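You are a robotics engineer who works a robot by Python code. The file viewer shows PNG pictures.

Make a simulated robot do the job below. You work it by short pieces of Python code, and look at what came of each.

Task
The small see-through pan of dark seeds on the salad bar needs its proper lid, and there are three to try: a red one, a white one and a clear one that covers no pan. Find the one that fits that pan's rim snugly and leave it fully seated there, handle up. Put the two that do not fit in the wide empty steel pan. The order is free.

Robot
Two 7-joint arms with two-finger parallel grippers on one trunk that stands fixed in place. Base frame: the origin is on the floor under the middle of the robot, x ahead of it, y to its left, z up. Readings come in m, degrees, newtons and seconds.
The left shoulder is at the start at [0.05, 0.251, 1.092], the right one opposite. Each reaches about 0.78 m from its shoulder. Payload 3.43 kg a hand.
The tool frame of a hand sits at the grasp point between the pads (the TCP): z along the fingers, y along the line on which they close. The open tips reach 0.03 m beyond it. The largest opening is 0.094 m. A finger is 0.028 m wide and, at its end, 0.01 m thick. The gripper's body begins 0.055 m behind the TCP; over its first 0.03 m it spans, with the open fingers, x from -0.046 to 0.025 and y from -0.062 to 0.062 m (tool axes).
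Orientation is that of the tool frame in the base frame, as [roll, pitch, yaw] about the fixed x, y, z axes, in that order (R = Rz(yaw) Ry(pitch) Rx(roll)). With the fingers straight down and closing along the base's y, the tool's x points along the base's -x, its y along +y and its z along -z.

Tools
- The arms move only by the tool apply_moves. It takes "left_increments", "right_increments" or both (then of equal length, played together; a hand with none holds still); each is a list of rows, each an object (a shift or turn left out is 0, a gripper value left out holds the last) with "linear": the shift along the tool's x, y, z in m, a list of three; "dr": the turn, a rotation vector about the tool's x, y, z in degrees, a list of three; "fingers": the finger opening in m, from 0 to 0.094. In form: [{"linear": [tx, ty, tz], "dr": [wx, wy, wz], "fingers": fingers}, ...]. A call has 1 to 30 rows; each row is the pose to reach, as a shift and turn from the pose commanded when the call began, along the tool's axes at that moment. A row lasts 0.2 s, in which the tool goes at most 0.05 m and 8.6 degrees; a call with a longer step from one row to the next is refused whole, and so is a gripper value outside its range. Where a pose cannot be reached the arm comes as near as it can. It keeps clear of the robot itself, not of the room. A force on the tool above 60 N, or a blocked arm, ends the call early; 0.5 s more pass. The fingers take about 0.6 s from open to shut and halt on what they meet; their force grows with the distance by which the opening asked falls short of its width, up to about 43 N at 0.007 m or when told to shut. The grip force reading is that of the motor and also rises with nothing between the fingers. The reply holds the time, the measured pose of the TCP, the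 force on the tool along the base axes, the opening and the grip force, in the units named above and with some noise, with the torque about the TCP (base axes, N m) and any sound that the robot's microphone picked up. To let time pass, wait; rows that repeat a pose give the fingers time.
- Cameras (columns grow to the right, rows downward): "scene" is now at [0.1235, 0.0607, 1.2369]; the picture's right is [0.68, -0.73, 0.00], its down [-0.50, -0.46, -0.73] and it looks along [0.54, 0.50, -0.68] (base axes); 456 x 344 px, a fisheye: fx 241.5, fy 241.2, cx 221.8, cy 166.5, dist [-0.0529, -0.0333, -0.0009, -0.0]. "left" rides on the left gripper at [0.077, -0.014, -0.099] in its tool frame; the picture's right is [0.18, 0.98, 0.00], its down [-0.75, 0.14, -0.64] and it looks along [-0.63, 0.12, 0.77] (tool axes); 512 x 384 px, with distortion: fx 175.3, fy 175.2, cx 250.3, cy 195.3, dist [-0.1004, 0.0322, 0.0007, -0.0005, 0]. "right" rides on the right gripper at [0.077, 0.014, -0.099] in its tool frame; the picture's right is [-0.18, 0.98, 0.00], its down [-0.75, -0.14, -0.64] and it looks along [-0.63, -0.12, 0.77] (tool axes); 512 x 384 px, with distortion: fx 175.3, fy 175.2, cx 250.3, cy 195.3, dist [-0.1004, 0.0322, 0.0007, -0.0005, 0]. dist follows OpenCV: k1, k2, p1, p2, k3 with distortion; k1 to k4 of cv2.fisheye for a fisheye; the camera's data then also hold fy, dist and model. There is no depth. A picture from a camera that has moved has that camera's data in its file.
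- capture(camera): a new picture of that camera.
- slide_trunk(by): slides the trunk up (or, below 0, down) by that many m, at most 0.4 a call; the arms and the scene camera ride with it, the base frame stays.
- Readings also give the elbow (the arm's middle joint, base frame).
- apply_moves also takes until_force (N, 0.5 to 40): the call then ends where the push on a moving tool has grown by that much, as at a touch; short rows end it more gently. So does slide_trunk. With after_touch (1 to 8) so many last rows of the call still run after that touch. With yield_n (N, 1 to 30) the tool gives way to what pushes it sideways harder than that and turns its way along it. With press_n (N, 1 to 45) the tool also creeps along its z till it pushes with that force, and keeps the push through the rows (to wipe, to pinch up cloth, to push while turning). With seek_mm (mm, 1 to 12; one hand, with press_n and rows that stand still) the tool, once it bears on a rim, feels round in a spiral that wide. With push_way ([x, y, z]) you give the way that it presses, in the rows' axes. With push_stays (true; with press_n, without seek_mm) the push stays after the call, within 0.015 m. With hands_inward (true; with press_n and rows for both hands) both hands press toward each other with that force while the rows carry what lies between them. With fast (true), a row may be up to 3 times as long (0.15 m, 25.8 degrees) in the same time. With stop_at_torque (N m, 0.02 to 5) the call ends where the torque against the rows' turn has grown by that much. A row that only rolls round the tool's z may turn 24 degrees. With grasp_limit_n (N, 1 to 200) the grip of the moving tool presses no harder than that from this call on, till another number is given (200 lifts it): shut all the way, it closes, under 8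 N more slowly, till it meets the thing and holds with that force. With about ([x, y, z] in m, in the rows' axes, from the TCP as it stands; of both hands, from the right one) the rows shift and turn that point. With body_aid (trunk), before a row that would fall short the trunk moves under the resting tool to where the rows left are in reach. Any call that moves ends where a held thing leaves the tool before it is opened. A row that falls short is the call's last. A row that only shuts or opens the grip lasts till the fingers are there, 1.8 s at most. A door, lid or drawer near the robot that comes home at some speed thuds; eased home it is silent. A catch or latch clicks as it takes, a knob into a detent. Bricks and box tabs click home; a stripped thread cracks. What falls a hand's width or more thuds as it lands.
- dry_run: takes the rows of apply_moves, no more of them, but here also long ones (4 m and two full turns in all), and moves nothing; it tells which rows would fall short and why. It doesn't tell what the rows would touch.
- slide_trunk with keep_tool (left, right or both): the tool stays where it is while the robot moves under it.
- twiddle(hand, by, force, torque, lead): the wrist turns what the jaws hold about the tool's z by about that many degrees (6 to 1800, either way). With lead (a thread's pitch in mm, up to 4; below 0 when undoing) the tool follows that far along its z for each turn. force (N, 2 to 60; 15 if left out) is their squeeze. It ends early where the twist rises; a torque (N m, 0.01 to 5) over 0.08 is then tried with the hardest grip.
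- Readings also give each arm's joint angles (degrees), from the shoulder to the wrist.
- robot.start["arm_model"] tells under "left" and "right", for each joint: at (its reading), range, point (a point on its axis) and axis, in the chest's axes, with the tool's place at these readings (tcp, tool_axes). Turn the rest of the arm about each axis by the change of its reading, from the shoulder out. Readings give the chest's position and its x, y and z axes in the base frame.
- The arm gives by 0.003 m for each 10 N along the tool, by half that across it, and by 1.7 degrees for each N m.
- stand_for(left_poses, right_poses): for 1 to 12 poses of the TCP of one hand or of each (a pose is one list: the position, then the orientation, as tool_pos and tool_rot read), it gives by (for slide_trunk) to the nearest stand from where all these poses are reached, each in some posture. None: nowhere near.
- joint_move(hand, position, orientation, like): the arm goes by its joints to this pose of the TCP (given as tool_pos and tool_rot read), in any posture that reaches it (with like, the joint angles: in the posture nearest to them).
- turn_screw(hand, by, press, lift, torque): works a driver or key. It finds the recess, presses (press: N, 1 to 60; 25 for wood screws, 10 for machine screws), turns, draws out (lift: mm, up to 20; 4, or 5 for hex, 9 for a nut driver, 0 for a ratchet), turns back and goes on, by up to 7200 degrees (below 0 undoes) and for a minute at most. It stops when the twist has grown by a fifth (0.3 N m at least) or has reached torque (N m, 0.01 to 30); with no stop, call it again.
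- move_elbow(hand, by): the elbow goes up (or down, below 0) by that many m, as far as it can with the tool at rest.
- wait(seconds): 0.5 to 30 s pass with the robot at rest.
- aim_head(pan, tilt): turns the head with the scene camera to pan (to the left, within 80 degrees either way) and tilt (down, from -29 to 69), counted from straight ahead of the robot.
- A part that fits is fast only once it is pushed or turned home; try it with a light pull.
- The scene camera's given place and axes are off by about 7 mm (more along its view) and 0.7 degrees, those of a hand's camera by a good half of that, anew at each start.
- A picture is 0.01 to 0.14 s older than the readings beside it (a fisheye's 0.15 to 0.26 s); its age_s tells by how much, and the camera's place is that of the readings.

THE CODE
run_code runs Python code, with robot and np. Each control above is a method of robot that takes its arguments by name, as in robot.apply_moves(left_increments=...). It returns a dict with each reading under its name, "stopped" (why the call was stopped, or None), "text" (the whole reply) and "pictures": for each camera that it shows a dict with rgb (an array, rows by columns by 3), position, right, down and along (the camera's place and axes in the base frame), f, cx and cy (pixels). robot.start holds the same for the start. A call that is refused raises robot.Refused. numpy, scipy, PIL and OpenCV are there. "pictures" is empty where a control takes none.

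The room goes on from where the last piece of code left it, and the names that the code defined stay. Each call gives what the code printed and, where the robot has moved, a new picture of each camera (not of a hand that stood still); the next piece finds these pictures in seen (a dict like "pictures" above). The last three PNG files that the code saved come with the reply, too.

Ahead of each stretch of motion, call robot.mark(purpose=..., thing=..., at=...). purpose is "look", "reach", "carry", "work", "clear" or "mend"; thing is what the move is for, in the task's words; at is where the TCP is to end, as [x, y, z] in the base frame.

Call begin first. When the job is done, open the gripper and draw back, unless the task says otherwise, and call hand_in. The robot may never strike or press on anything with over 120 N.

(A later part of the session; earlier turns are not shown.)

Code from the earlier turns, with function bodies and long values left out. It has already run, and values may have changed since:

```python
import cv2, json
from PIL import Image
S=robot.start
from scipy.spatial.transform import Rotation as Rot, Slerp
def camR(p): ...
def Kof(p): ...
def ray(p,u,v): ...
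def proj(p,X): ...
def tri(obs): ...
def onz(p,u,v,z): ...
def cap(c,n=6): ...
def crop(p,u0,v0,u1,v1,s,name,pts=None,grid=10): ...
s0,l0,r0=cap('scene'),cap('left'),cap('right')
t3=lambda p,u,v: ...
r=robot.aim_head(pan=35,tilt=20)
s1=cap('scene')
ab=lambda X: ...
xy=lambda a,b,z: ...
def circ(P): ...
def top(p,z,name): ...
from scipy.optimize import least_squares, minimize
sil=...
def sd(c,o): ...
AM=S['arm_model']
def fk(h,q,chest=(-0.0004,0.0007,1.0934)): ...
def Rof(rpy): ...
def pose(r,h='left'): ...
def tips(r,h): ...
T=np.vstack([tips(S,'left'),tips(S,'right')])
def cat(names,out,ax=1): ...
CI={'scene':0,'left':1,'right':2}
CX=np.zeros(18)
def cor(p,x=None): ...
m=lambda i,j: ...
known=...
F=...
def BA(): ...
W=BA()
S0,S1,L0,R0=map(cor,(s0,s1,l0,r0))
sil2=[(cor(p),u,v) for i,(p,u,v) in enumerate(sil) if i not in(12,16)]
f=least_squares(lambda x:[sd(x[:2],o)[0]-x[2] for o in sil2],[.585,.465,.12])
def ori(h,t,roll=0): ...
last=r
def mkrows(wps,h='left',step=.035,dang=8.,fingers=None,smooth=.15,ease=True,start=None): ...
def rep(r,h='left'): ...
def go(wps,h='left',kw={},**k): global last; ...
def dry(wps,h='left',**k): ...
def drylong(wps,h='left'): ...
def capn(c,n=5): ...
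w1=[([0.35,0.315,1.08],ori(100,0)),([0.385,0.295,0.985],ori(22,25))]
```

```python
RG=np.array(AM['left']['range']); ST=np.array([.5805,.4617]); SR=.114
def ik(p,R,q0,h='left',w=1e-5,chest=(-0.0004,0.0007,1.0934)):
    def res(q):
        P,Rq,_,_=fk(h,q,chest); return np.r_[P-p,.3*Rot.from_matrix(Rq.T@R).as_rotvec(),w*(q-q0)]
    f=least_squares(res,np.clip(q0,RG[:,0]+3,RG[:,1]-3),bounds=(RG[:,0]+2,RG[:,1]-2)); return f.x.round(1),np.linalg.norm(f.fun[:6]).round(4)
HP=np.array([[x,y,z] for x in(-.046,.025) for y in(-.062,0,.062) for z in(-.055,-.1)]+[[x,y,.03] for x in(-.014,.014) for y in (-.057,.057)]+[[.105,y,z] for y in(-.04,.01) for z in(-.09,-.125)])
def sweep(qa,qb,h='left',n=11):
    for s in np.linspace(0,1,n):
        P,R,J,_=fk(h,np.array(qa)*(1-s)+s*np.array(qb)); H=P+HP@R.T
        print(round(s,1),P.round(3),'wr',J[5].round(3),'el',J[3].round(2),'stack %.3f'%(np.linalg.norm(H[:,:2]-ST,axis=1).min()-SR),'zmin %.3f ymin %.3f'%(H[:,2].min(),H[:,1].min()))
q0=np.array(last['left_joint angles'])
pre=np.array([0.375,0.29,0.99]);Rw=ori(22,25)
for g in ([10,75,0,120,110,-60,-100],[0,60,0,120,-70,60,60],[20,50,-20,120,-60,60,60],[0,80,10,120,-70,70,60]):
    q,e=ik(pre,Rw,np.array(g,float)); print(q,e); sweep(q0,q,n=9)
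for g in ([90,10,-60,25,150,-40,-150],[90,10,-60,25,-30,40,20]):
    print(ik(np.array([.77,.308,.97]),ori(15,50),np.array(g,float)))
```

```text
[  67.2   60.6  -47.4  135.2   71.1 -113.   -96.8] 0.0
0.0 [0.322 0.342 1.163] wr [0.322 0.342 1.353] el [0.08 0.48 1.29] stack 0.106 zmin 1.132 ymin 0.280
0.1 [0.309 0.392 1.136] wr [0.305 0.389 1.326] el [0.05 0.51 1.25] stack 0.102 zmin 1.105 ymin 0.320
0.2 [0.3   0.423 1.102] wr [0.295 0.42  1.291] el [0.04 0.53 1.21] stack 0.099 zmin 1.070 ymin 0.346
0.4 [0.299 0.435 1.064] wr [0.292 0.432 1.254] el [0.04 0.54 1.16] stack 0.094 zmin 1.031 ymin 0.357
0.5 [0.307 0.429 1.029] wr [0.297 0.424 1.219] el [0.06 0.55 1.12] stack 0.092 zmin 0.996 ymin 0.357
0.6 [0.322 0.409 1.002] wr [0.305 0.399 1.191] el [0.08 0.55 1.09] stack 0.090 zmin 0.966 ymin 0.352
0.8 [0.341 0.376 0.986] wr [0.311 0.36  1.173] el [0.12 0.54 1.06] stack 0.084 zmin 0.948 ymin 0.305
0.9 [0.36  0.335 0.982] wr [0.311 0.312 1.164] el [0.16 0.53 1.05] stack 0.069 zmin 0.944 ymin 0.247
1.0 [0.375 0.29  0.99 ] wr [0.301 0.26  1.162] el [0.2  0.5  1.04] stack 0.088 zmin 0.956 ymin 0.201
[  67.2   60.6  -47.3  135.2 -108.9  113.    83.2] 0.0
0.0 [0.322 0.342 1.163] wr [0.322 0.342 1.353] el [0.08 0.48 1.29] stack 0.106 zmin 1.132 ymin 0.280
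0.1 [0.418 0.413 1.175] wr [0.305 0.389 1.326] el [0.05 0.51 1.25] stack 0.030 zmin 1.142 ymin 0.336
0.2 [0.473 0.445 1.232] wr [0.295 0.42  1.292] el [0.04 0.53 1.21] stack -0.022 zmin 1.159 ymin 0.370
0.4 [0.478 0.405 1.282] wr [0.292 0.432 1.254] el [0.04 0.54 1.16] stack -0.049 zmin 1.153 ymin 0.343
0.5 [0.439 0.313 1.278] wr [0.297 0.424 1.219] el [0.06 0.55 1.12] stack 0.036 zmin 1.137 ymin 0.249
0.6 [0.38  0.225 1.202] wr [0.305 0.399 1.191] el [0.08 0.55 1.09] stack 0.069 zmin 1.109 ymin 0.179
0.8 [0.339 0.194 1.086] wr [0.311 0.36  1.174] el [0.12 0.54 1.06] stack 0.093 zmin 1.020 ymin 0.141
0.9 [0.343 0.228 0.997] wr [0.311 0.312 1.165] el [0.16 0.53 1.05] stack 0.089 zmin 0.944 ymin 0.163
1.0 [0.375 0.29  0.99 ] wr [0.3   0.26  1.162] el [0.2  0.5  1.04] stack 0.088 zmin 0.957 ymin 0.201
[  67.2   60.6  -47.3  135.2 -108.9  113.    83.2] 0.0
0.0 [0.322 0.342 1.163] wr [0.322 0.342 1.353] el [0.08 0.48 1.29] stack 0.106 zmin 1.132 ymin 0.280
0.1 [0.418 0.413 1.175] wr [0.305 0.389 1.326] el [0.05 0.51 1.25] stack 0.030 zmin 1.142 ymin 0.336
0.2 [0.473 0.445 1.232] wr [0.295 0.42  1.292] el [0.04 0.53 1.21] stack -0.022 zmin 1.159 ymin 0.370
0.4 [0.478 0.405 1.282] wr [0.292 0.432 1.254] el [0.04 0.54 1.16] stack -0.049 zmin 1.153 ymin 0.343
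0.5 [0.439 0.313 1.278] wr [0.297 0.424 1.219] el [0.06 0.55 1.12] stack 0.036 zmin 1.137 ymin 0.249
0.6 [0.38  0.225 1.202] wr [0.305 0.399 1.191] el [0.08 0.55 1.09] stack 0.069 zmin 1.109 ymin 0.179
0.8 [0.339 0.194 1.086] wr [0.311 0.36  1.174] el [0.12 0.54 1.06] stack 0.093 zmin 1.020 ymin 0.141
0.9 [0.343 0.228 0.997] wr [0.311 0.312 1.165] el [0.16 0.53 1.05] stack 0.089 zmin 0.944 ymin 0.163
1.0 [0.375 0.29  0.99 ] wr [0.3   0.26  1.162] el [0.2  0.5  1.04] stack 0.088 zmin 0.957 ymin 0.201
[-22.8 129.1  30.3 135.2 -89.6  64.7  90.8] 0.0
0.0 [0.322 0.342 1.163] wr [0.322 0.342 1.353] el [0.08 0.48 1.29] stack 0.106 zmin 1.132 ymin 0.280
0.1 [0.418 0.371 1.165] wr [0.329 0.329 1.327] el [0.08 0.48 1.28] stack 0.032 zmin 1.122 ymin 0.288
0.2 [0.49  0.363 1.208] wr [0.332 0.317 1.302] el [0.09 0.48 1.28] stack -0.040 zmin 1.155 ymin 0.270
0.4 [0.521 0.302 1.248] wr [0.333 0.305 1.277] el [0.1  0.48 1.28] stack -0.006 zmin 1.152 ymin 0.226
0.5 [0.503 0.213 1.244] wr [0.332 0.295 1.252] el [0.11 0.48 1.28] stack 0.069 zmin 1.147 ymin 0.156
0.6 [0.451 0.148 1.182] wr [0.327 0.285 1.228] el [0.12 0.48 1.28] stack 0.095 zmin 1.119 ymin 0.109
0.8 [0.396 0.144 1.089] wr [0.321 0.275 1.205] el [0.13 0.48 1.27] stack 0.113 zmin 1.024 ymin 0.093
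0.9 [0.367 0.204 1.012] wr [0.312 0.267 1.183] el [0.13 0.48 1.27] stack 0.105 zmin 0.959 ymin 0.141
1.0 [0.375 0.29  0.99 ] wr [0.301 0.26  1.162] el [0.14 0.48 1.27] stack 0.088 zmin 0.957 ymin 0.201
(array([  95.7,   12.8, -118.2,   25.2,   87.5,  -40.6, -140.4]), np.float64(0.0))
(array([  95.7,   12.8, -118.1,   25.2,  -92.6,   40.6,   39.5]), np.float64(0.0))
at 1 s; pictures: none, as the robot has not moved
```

```python
def fam(p,R):
    seen_=[]
    for g in ([30,50,-10,110,60,-90,-100],[70,60,-50,110,70,-90,-100],[100,55,-80,110,85,-90,-110],[125,55,-100,110,100,-80,-120],[145,50,-115,100,120,-70,-130],[160,40,-130,100,140,-60,-140]):
        q,e=ik(np.array(p),R,np.array(g,float)); print(q,e,fk('left',q)[2][3].round(2))
    print()
fam(pre,Rw); fam([.39,.297,.905],Rw); fam([.3,.55,1.02],ori(55,25)); fam([.31,.75,.92],ori(65,25))
q,e=ik(pre,Rw,np.array([125,55,-100,110,100,-80,-120.])); sweep(q0,q,n=17)
```

```text
[  67.2   60.6  -47.4  135.2   71.1 -113.   -96.8] 0.0 [0.2  0.5  1.04]
[  73.2   62.9  -54.3  135.2   73.  -109.4  -95.5] 0.0 [0.2  0.51 1.06]
[ 98.9  67.2 -82.9 135.2  78.1 -97.9 -92.5] 0.0 [0.18 0.52 1.12]
[ 122.1   66.3 -108.4  135.2   81.7  -88.7  -90.8] 0.0 [0.17 0.52 1.16]
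[ 142.2   61.2 -131.2  135.2   85.5  -78.2  -89.7] 0.0 [0.16 0.51 1.21]
[ 153.6   54.3 -145.   135.2   88.9  -68.9  -89.2] 0.0 [0.15 0.49 1.25]

[  35.4   52.9  -31.   133.8   47.4 -111.5 -108.5] 0.0 [0.17 0.48 0.95]
[ 60.7  65.6 -61.3 133.8  57.5 -96.9 -97. ] 0.0 [0.18 0.52 1.03]
[ 87.2  68.2 -90.8 133.8  62.  -87.5 -91.4] 0.0 [0.18 0.52 1.09]
[ 108.9   66.3 -114.8  133.8   64.9  -79.6  -87.5] 0.0 [0.18 0.52 1.13]
[ 125.3   61.3 -133.7  133.8   67.5  -71.3  -83.7] 0.0 [0.18 0.51 1.17]
[ 134.6   55.7 -145.   133.8   69.3  -64.3  -80.7] 0.0 [0.19 0.49 1.21]

[ -34.8   73.8   66.4  120.6   67.6 -113.  -118.7] 0.0 [0.02 0.54 1.04]
[  74.3  108.1  -57.2  120.6   80.   -93.5 -112.9] 0.0 [-0.02  0.54  1.12]
[ 100.2  104.9  -77.3  120.6   75.4 -101.5 -114.7] 0.0 [-0.01  0.54  1.09]
[ 119.5  104.5  -93.   120.6   72.3 -106.3 -116.1] 0.0 [0.   0.54 1.07]
[ 132.6  105.  -103.7  120.6   70.1 -109.6 -117.3] 0.0 [0.01 0.54 1.05]
[ 141.7  105.8 -110.8  120.6   68.3 -112.  -118.3] 0.0 [0.02 0.54 1.04]

[  -3.6   64.9   40.3   77.4   40.3  -94.4 -149.6] 0.0 [0.06 0.53 0.98]
[  63.2  100.8  -70.1   77.4   78.2  -66.8 -133.3] 0.0 [0.02 0.55 1.12]
[  90.8   99.9  -90.8   77.4   72.4  -71.8 -134.7] 0.0 [0.02 0.55 1.09]
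[ 110.9  100.5 -106.    77.4   68.3  -75.3 -136. ] 0.0 [0.02 0.55 1.08]
[ 123.8  101.4 -115.3   77.4   65.2  -77.7 -137.1] 0.0 [0.02 0.55 1.06]
[ 131.8  102.3 -120.7   77.4   63.1  -79.5 -137.9] 0.0 [0.02 0.55 1.05]

0.0 [0.322 0.342 1.163] wr [0.322 0.342 1.353] el [0.08 0.48 1.29] stack 0.106 zmin 1.132 ymin 0.280
0.1 [0.314 0.375 1.153] wr [0.307 0.376 1.343] el [0.05 0.49 1.27] stack 0.107 zmin 1.122 ymin 0.311
0.1 [0.306 0.401 1.138] wr [0.294 0.406 1.328] el [0.03 0.5  1.25] stack 0.110 zmin 1.106 ymin 0.335
0.2 [0.3   0.421 1.12 ] wr [0.284 0.43  1.309] el [0.02 0.52 1.23] stack 0.113 zmin 1.087 ymin 0.353
0.2 [0.297 0.433 1.099] wr [0.277 0.447 1.287] el [0.01 0.53 1.2 ] stack 0.112 zmin 1.065 ymin 0.364
0.3 [0.298 0.438 1.077] wr [0.275 0.457 1.265] el [0.01 0.53 1.18] stack 0.107 zmin 1.043 ymin 0.368
0.4 [0.302 0.436 1.055] wr [0.277 0.459 1.242] el [0.01 0.54 1.16] stack 0.099 zmin 1.022 ymin 0.366
0.4 [0.309 0.427 1.036] wr [0.282 0.454 1.222] el [0.02 0.55 1.14] stack 0.090 zmin 1.004 ymin 0.359
0.5 [0.317 0.414 1.019] wr [0.29  0.443 1.205] el [0.03 0.55 1.12] stack 0.086 zmin 0.985 ymin 0.350
0.6 [0.327 0.396 1.006] wr [0.298 0.425 1.192] el [0.05 0.55 1.11] stack 0.086 zmin 0.969 ymin 0.340
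0.6 [0.338 0.377 0.996] wr [0.305 0.404 1.182] el [0.07 0.55 1.1 ] stack 0.082 zmin 0.957 ymin 0.329
0.7 [0.347 0.357 0.99 ] wr [0.311 0.379 1.175] el [0.09 0.55 1.1 ] stack 0.083 zmin 0.948 ymin 0.314
0.8 [0.355 0.337 0.986] wr [0.315 0.352 1.171] el [0.11 0.54 1.1 ] stack 0.092 zmin 0.944 ymin 0.280
0.8 [0.362 0.319 0.985] wr [0.315 0.326 1.169] el [0.13 0.54 1.11] stack 0.075 zmin 0.941 ymin 0.251
0.9 [0.367 0.305 0.985] wr [0.312 0.301 1.167] el [0.15 0.53 1.12] stack 0.073 zmin 0.942 ymin 0.227
0.9 [0.372 0.295 0.987] wr [0.307 0.278 1.165] el [0.16 0.53 1.14] stack 0.084 zmin 0.947 ymin 0.209
1.0 [0.375 0.29  0.99 ] wr [0.301 0.26  1.162] el [0.17 0.52 1.16] stack 0.088 zmin 0.957 ymin 0.201
at 1 s; pictures: none, as the robot has not moved
```

```python
robot.mark(purpose='reach',thing='white lid',at=[0.392,0.297,0.905])
last=robot.joint_move(hand='left',position=pre.tolist(),orientation=Rot.from_matrix(Rw).as_euler('xyz',degrees=True).tolist(),like=q.tolist()); rep(last)
l1=capn('left'); s2=capn('scene'); T2=tips(last,'left')
crop(cor(l1),0,0,512,384,3,'a.png',np.array(list(W.values())),grid=20)
```

```text
stop None {'t': 5.6, 'tool_pos': [0.3744, 0.2893, 0.9887], 'tool_rot': [180.0, -25.0, 21.9], 'force': [-0.4, 0.4, -0.3], 'moment': [0.01, -0.01, 0.0], 'grip_width': 0.0938, 'grasp_force': 0.2, 'joint angles': [116.8, 67.2, -102.5, 135.3, 81.0, -90.9, -91.5], 'elbow': [0.1694, 0.5167, 1.1509], 'chest position': [-0.0004, 0.0007, 1.0936]}
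at 6 s; pictures: scene, left, a.png
```

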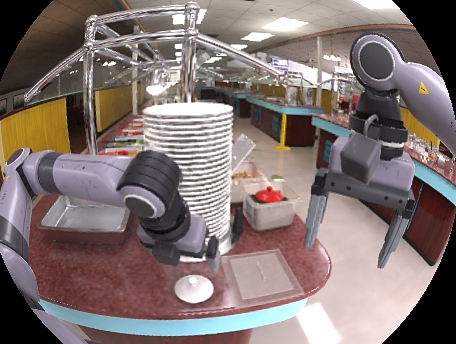

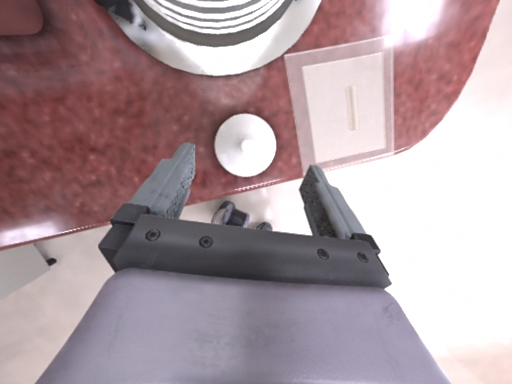

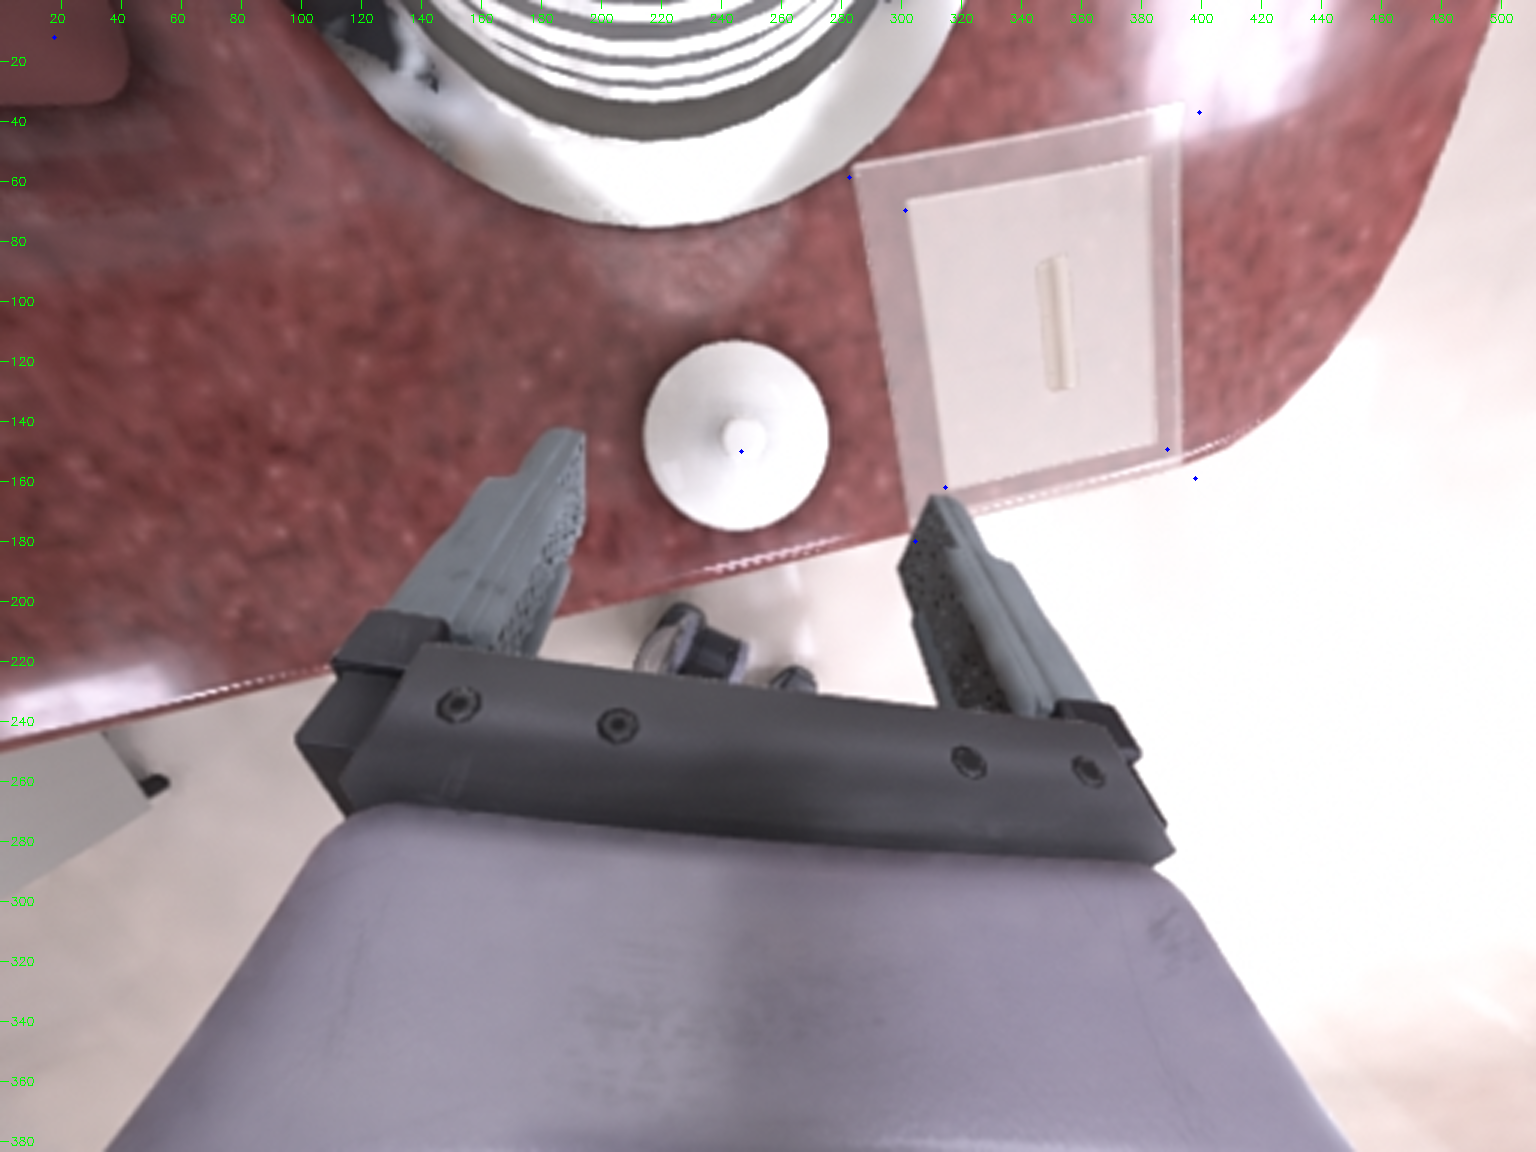

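```python
def enh(p,box):
    u0,v0,u1,v1=box; q=dict(p); a=p['rgb'].astype(float); lo,hi=np.percentile(a[v0:v1,u0:u1],[.5,99.9]); q['rgb']=np.clip((a-lo)/(hi-lo)*255,0,255).astype(np.uint8); return q
crop(l1,275,25,405,185,7,'a.png')
crop(enh(l1,(335,75,370,140)),330,75,375,140,12,'/tmp/1.bmp',grid=5);crop(enh(s1,(250,258,272,285)),245,252,277,288,20,'/tmp/2.bmp',grid=5);crop(enh(r0,(320,140,345,158)),314,138,346,170,18,'/tmp/3.bmp',grid=5);cat(['/tmp/1.bmp','/tmp/2.bmp','/tmp/3.bmp'],'b.png')
crop(enh(l1,(225,125,265,165)),205,105,285,185,10,'/tmp/1.bmp');crop(enh(s1,(182,276,204,296)),170,268,218,308,18,'/tmp/2.bmp',grid=5);cat(['/tmp/1.bmp','/tmp/2.bmp'],'c.png')
```

```text
at 6 s; pictures: a.png, b.png, c.png
```

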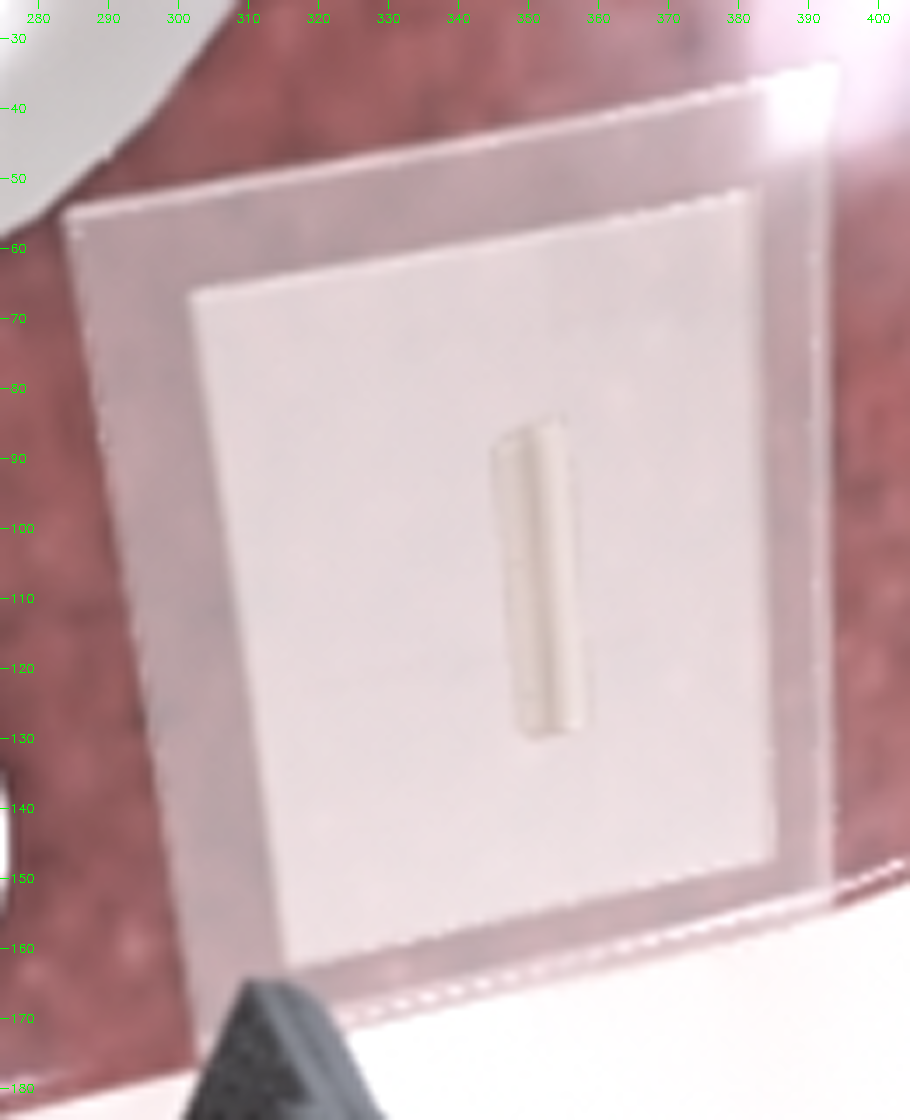

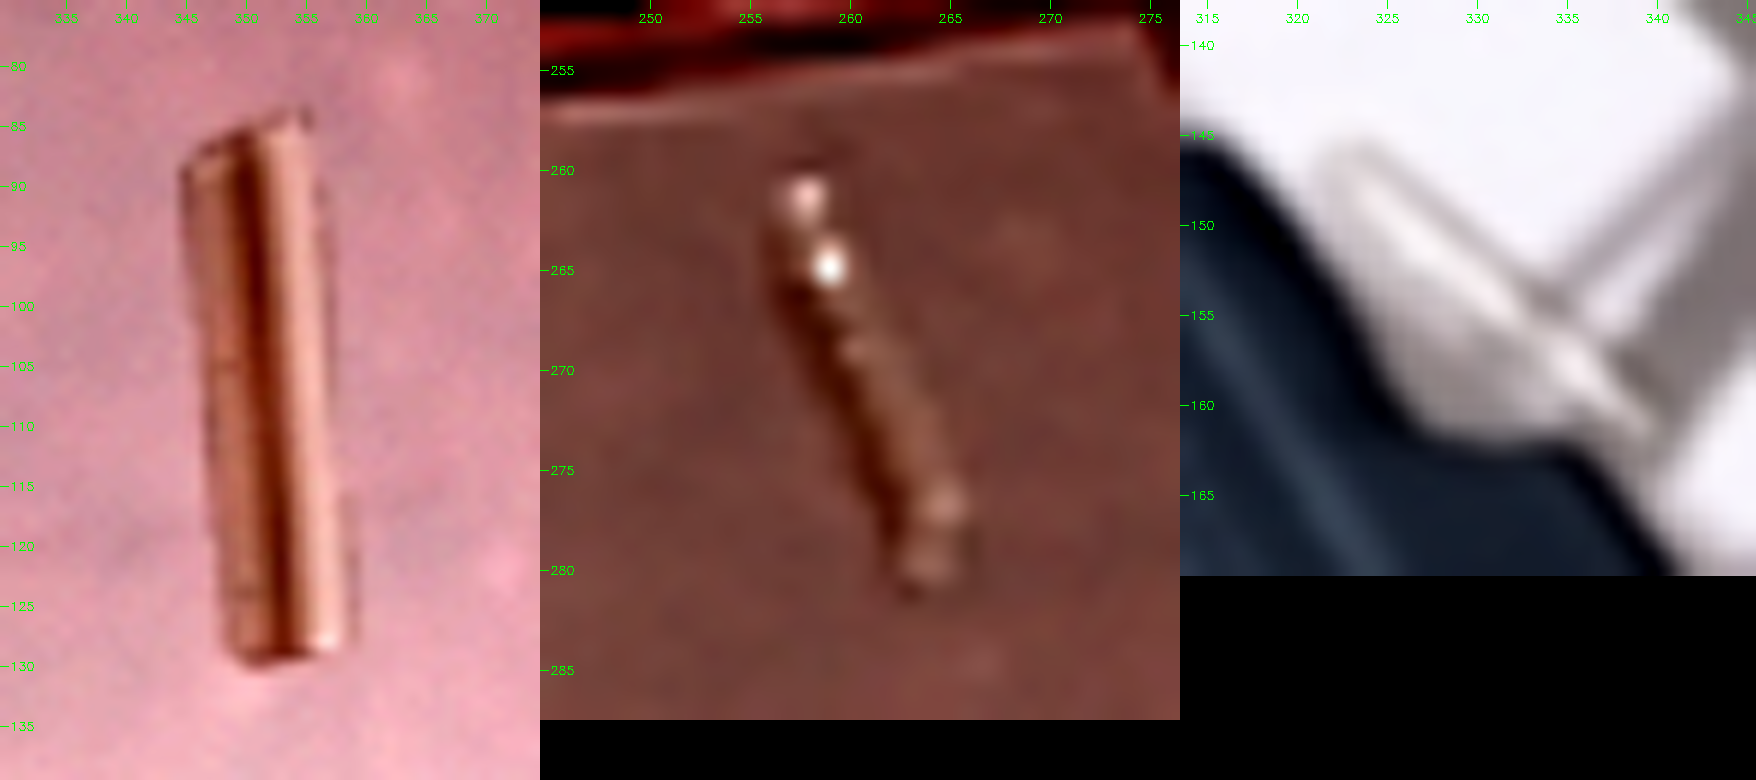

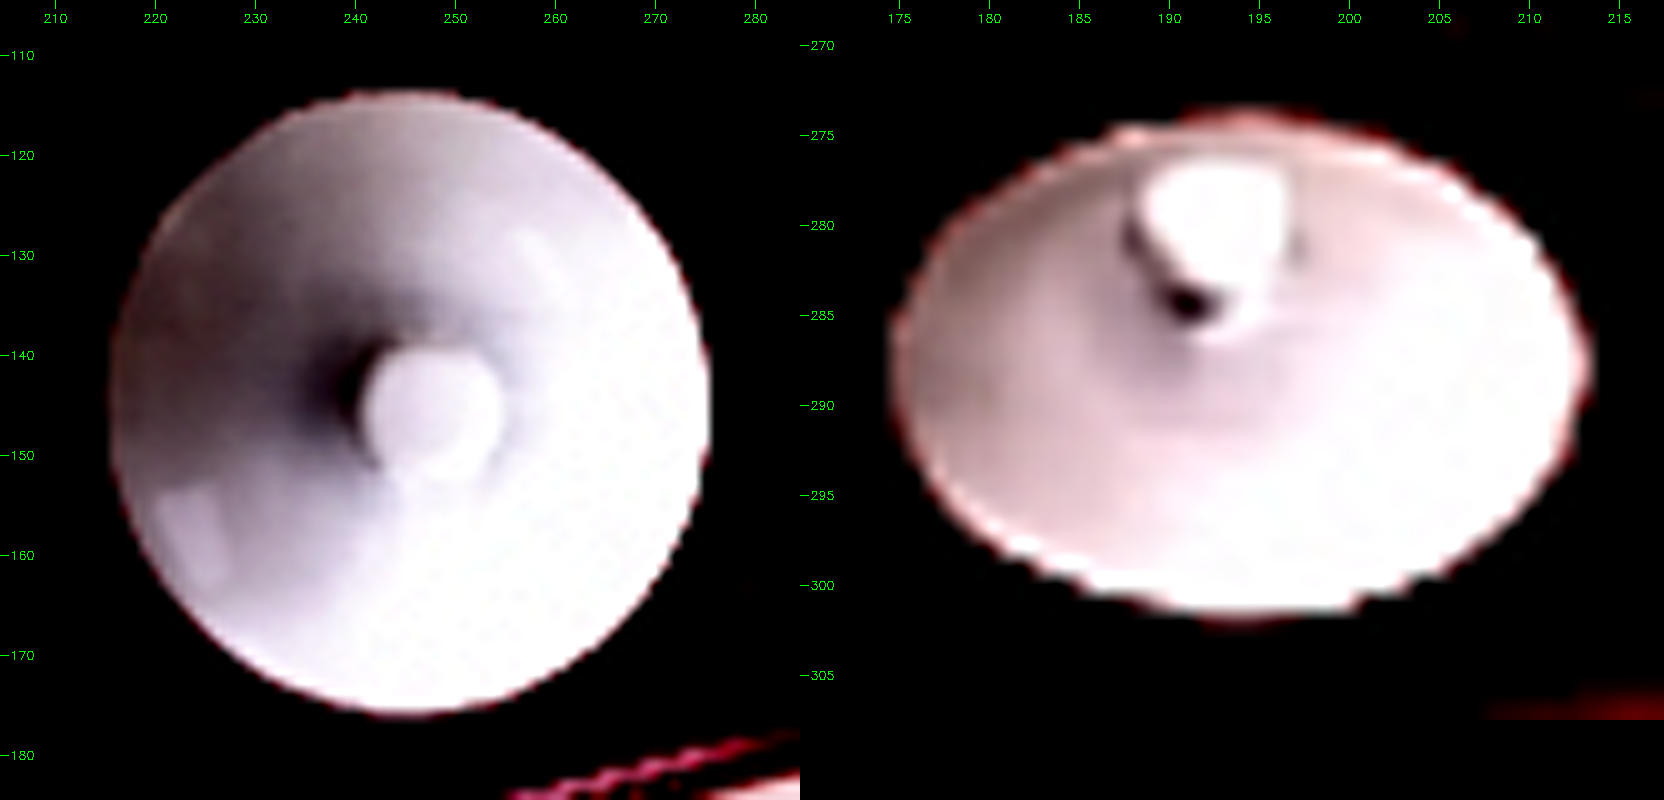

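```python
F['cFL'].append((l1,283.5,54.2));F['cFR'].append((l1,394,33.2));F['cNR'].append((l1,393.8,154.3));F['cNL'].append((l1,302.7,177))
F['iFL'].append((l1,301.5,66.2));F['iNL'].append((l1,315.6,162.8));F['iNR'].append((l1,385.3,147))
F['iFR']=[(l1,383,51),(s0,307.3,150.7),(s1,274.5,252.3)]
F['wk'].append((l1,247.6,145.8))
F['hF']=[(l1,352.3,85),(s1,257.8,261),(r0,339.5,161.3),(s0,290.3,156.7)]
F['hN']=[(l1,355.3,129),(s1,264.3,277.3),(s0,295.3,174)]
W=BA()
# white rim fit
def blob(p,box,fn):
    u0,v0,u1,v1=box; im=cv2.resize(p['rgb'][v0:v1,u0:u1],None,fx=6,fy=6,interpolation=cv2.INTER_CUBIC).astype(float)
    c=max(cv2.findContours(fn(im).astype(np.uint8),cv2.RETR_EXTERNAL,cv2.CHAIN_APPROX_NONE)[0],key=cv2.contourArea)[::12,0]
    return (c+.5)/6-.5+[u0,v0]
for p,b,th in((l1,(208,108,282,181),170),(l0,(204,110,252,156),170),(r0,(360,48,422,110),125),(s1,(170,270,217,305),170)):
    c=blob(p,b,lambda im:im[...,1]>th)
    print([np.round(np.r_[circ([onz(cor(p),u,v,z) for u,v in c])],4) for z in(.86,.865,.87)])
```

```text
[[ 3.74 -2.52  6.93 -0.53  0.61 -0.77]
 [-0.55  1.74 -4.06 -0.27  0.07  0.48]
 [ 1.3  -2.39 -0.56 -0.34  0.06  0.14]] rms 0.83 max 3.5
cNL [0.4106 0.2005 0.8547] [ 0.4321 -0.1486  0.8547]
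cFL [0.5339 0.321  0.8574] [ 0.6045 -0.1506  0.8574]
cNR [0.5228 0.086  0.8559] [ 0.4305 -0.3089  0.8559]
cFR [0.64   0.2056 0.8615] [ 0.5979 -0.3071  0.8615]
iNL [0.4381 0.1987 0.8599] [ 0.4503 -0.1693  0.8599]
iFL [0.5327 0.2922 0.8639] [ 0.5833 -0.17    0.8639]
iNR [0.5205 0.1132 0.8625] [ 0.4481 -0.288   0.8625]
wk [0.4037 0.3013 0.8898] [ 0.4985 -0.0724  0.8898]
stNR [0.4032 0.5473 0.9013] [0.6721 0.1019 0.9013]
stFR [0.5974 0.7527 0.8964] [0.9547 0.1098 0.8964]
ot1 [0.8375 0.3972 1.0713] [ 0.8731 -0.3113  1.0713]
peg [0.6604 0.3495 0.9331] [ 0.7141 -0.2198  0.9331]
iFR [0.6127 0.2068 0.8662] [ 0.5795 -0.287   0.8662]
hF [0.5468 0.2224 0.878 ] [ 0.5439 -0.2294  0.878 ]
hN [0.5044 0.1838 0.8786] [ 0.4867 -0.2267  0.8786]
[array([0.4041, 0.3018, 0.0434]), array([0.404 , 0.302 , 0.0425]), array([0.4038, 0.3022, 0.0417])]
[array([0.4046, 0.3013, 0.0432]), array([0.4026, 0.3016, 0.0427]), array([0.4006, 0.3019, 0.0421])]
[array([0.4047, 0.3029, 0.0429]), array([0.4035, 0.2995, 0.0423]), array([0.4024, 0.2961, 0.0417])]
[array([0.4047, 0.3025, 0.0431]), array([0.4017, 0.2995, 0.0426]), array([0.3986, 0.2966, 0.0421])]
at 6 s; pictures: none, as the robot has not moved
```

```python
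hd=lambda h:np.array([np.cos(np.radians(h)),np.sin(np.radians(h)),0])
g=np.array([.4042,.3018,.908])-.007*hd(22)
robot.mark(purpose='reach',thing='white lid',at=g.tolist())
go([(g,Rw)],step=.02,fingers=.04)
l2=capn('left'); crop(cor(l2),150,70,350,240,5,'a.png',[W['wk']])
```

```text
stop None {'t': 7.3, 'tool_pos': [0.3982, 0.2985, 0.9093], 'tool_rot': [-179.8, -24.8, 22.1], 'force': [-0.2, 0.4, -0.3], 'moment': [-0.01, 0.02, 0.0], 'grip_width': 0.0397, 'grasp_force': 0.0, 'joint angles': [107.3, 66.4, -111.8, 131.8, 66.1, -80.5, -89.8], 'elbow': [0.1845, 0.5152, 1.1244], "left joints allow a turn about the tool's z of": [80.0, -260.0], 'chest position': [-0.0004, 0.0007, 1.0932]}
["left joints allow a turn about the tool's z of: [80.0, -260.0]"]
at 7 s; pictures: scene, left, a.png
```

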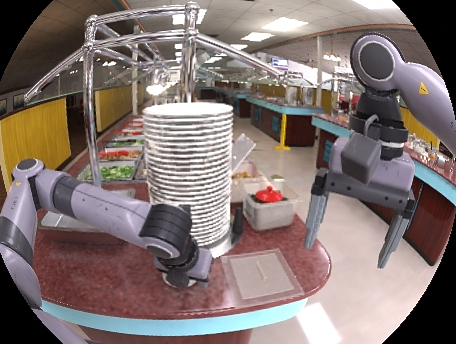

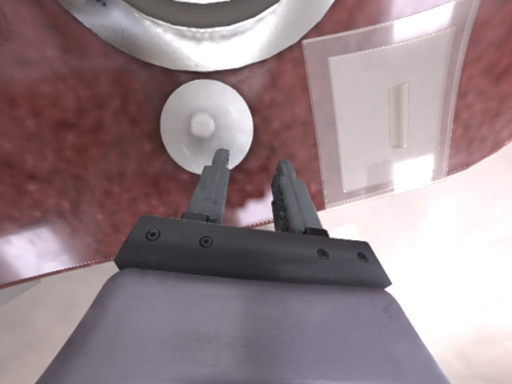

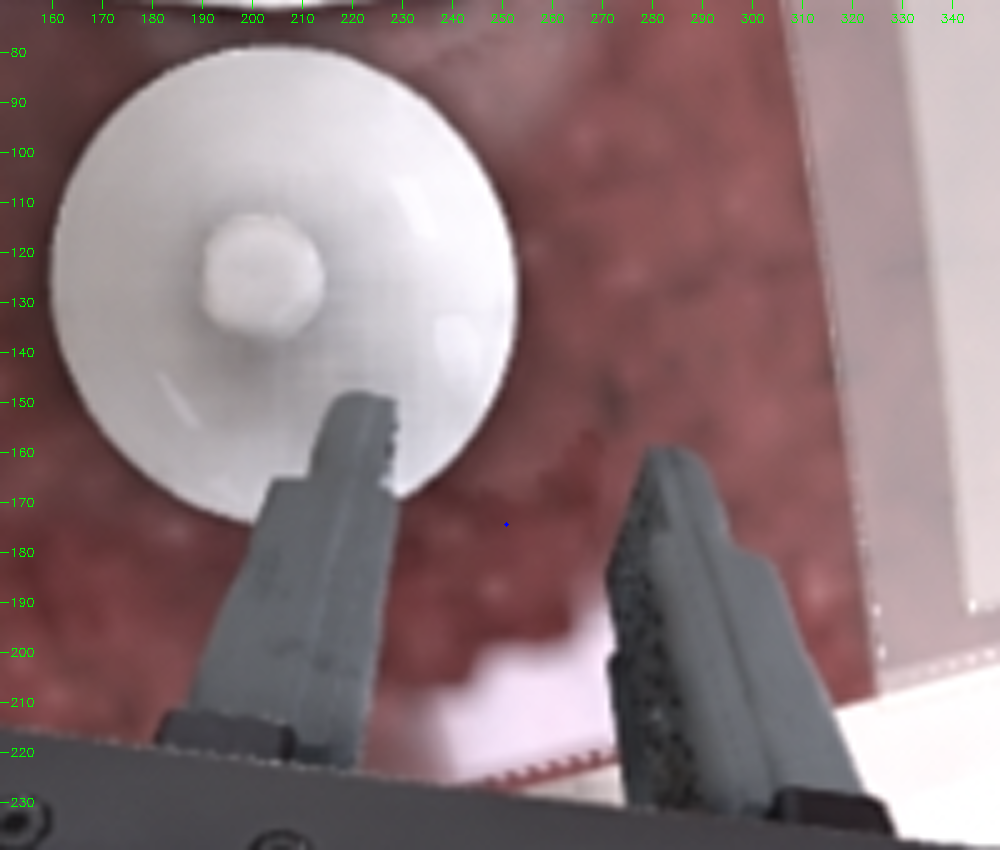

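```python
s3=capn('scene'); r1=capn('right'); l2b=capn('left')
T2=tips(last,'left')
crop(cor(l2b),0,0,512,384,3,'a.png',np.array(list(W.values())),grid=20)
crop(cor(r1),330,10,490,150,8,'b.png',T2)
crop(cor(s3),140,225,260,315,10,'c.png',T2)
c=blob(l2b,(155,75,260,145),lambda im:im[...,1]>135); c=c[(c[:,1]<143)&(c[:,1]>76)]
for z in(.855,.86,.865,.87): print(z,circ([onz(cor(l2b),u,v,z) for u,v in c]))
for z in (.885,.89,.895,.9): print(onz(cor(l2b),202,124.5,z))
```

```text
0.855 (array([0.42576567, 0.36058483]), np.float64(0.038734807628338114))
0.86 (array([0.42553581, 0.35955363]), np.float64(0.037669008261328726))
0.865 (array([0.42530608, 0.35852294]), np.float64(0.036608371252679066))
0.87 (array([0.42507604, 0.3575078 ]), np.float64(0.035546001478511134))
[0.4183 0.3562 0.885 ]
[0.4182 0.3551 0.89  ]
[0.4182 0.354  0.895 ]
[0.4182 0.3529 0.9   ]
at 7 s; pictures: a.png, b.png, c.png
```

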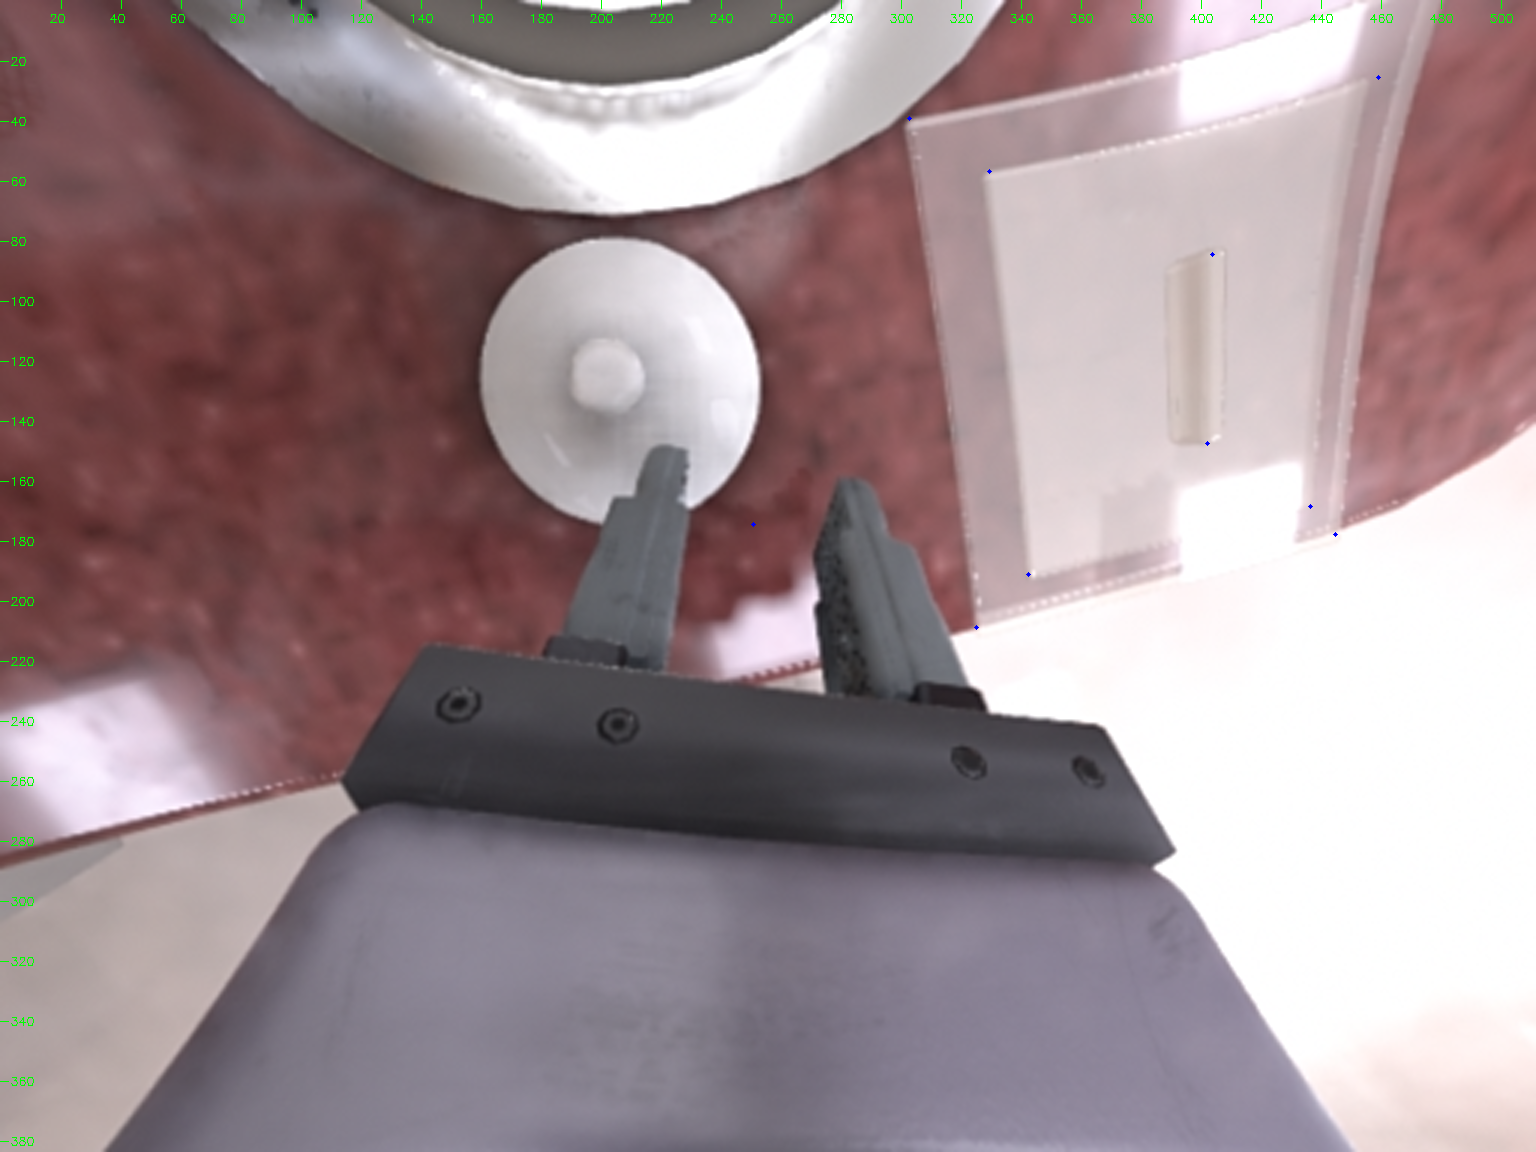

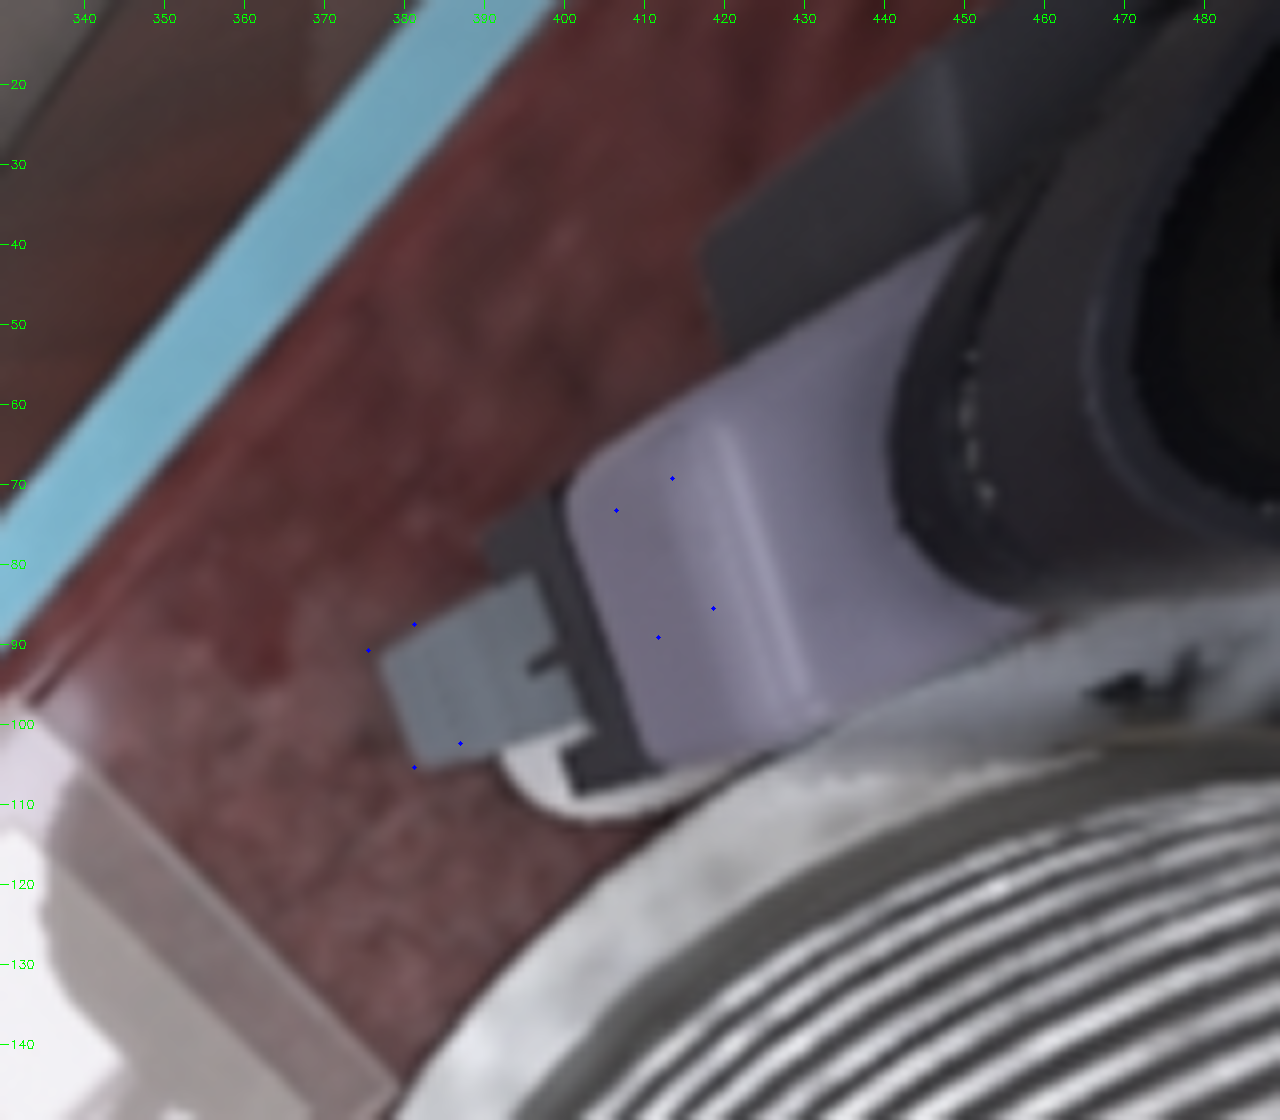

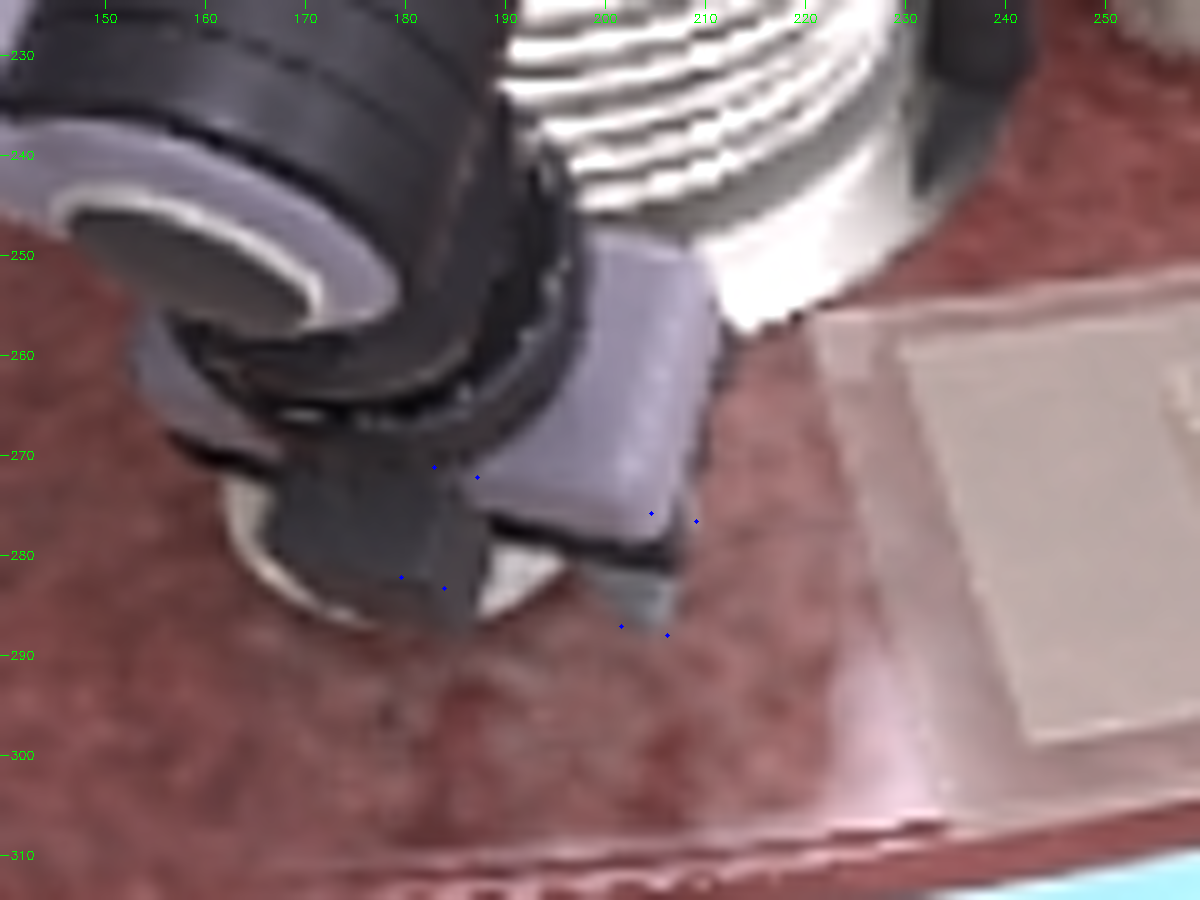

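```python
c=blob(l2b,(152,74,262,182),lambda im:im[...,1]>128)
c=c[~((c[:,1]>146)&(c[:,0]>196)&(c[:,0]<232))]
for z in(.855,.86,.865,.87):
    P=np.array([onz(cor(l2b),u,v,z) for u,v in c]); cc,rr=circ(P); print(z,cc,rr,np.std(np.linalg.norm(P[:,:2]-cc,axis=1)))
print(T2.round(4))
crop(enh(l2b,(385,78,412,150)),375,72,420,157,12,'/tmp/1.bmp',grid=5);crop(l2b,290,0,490,220,5,'/tmp/2.bmp');cat(['/tmp/1.bmp','/tmp/2.bmp'],'a.png')
```

```text
0.855 [0.41726361 0.35676604] 0.04537221640317748 0.0001308857822295825
0.86 [0.4172668 0.3558386] 0.04412298650044704 0.00013636103875979018
0.865 [0.41727249 0.35491862] 0.04287618741257847 0.00012857204432558414
0.87 [0.41727639 0.35399025] 0.04163631174390879 0.000120550125635478
[[0.3905 0.3169 0.8763]
 [0.4141 0.3265 0.888 ]
 [0.3868 0.3262 0.8763]
 [0.4103 0.3358 0.888 ]
 [0.4055 0.2802 0.8761]
 [0.4291 0.2897 0.8879]
 [0.4093 0.2709 0.8761]
 [0.4329 0.2805 0.8878]]
at 7 s; pictures: a.png
```

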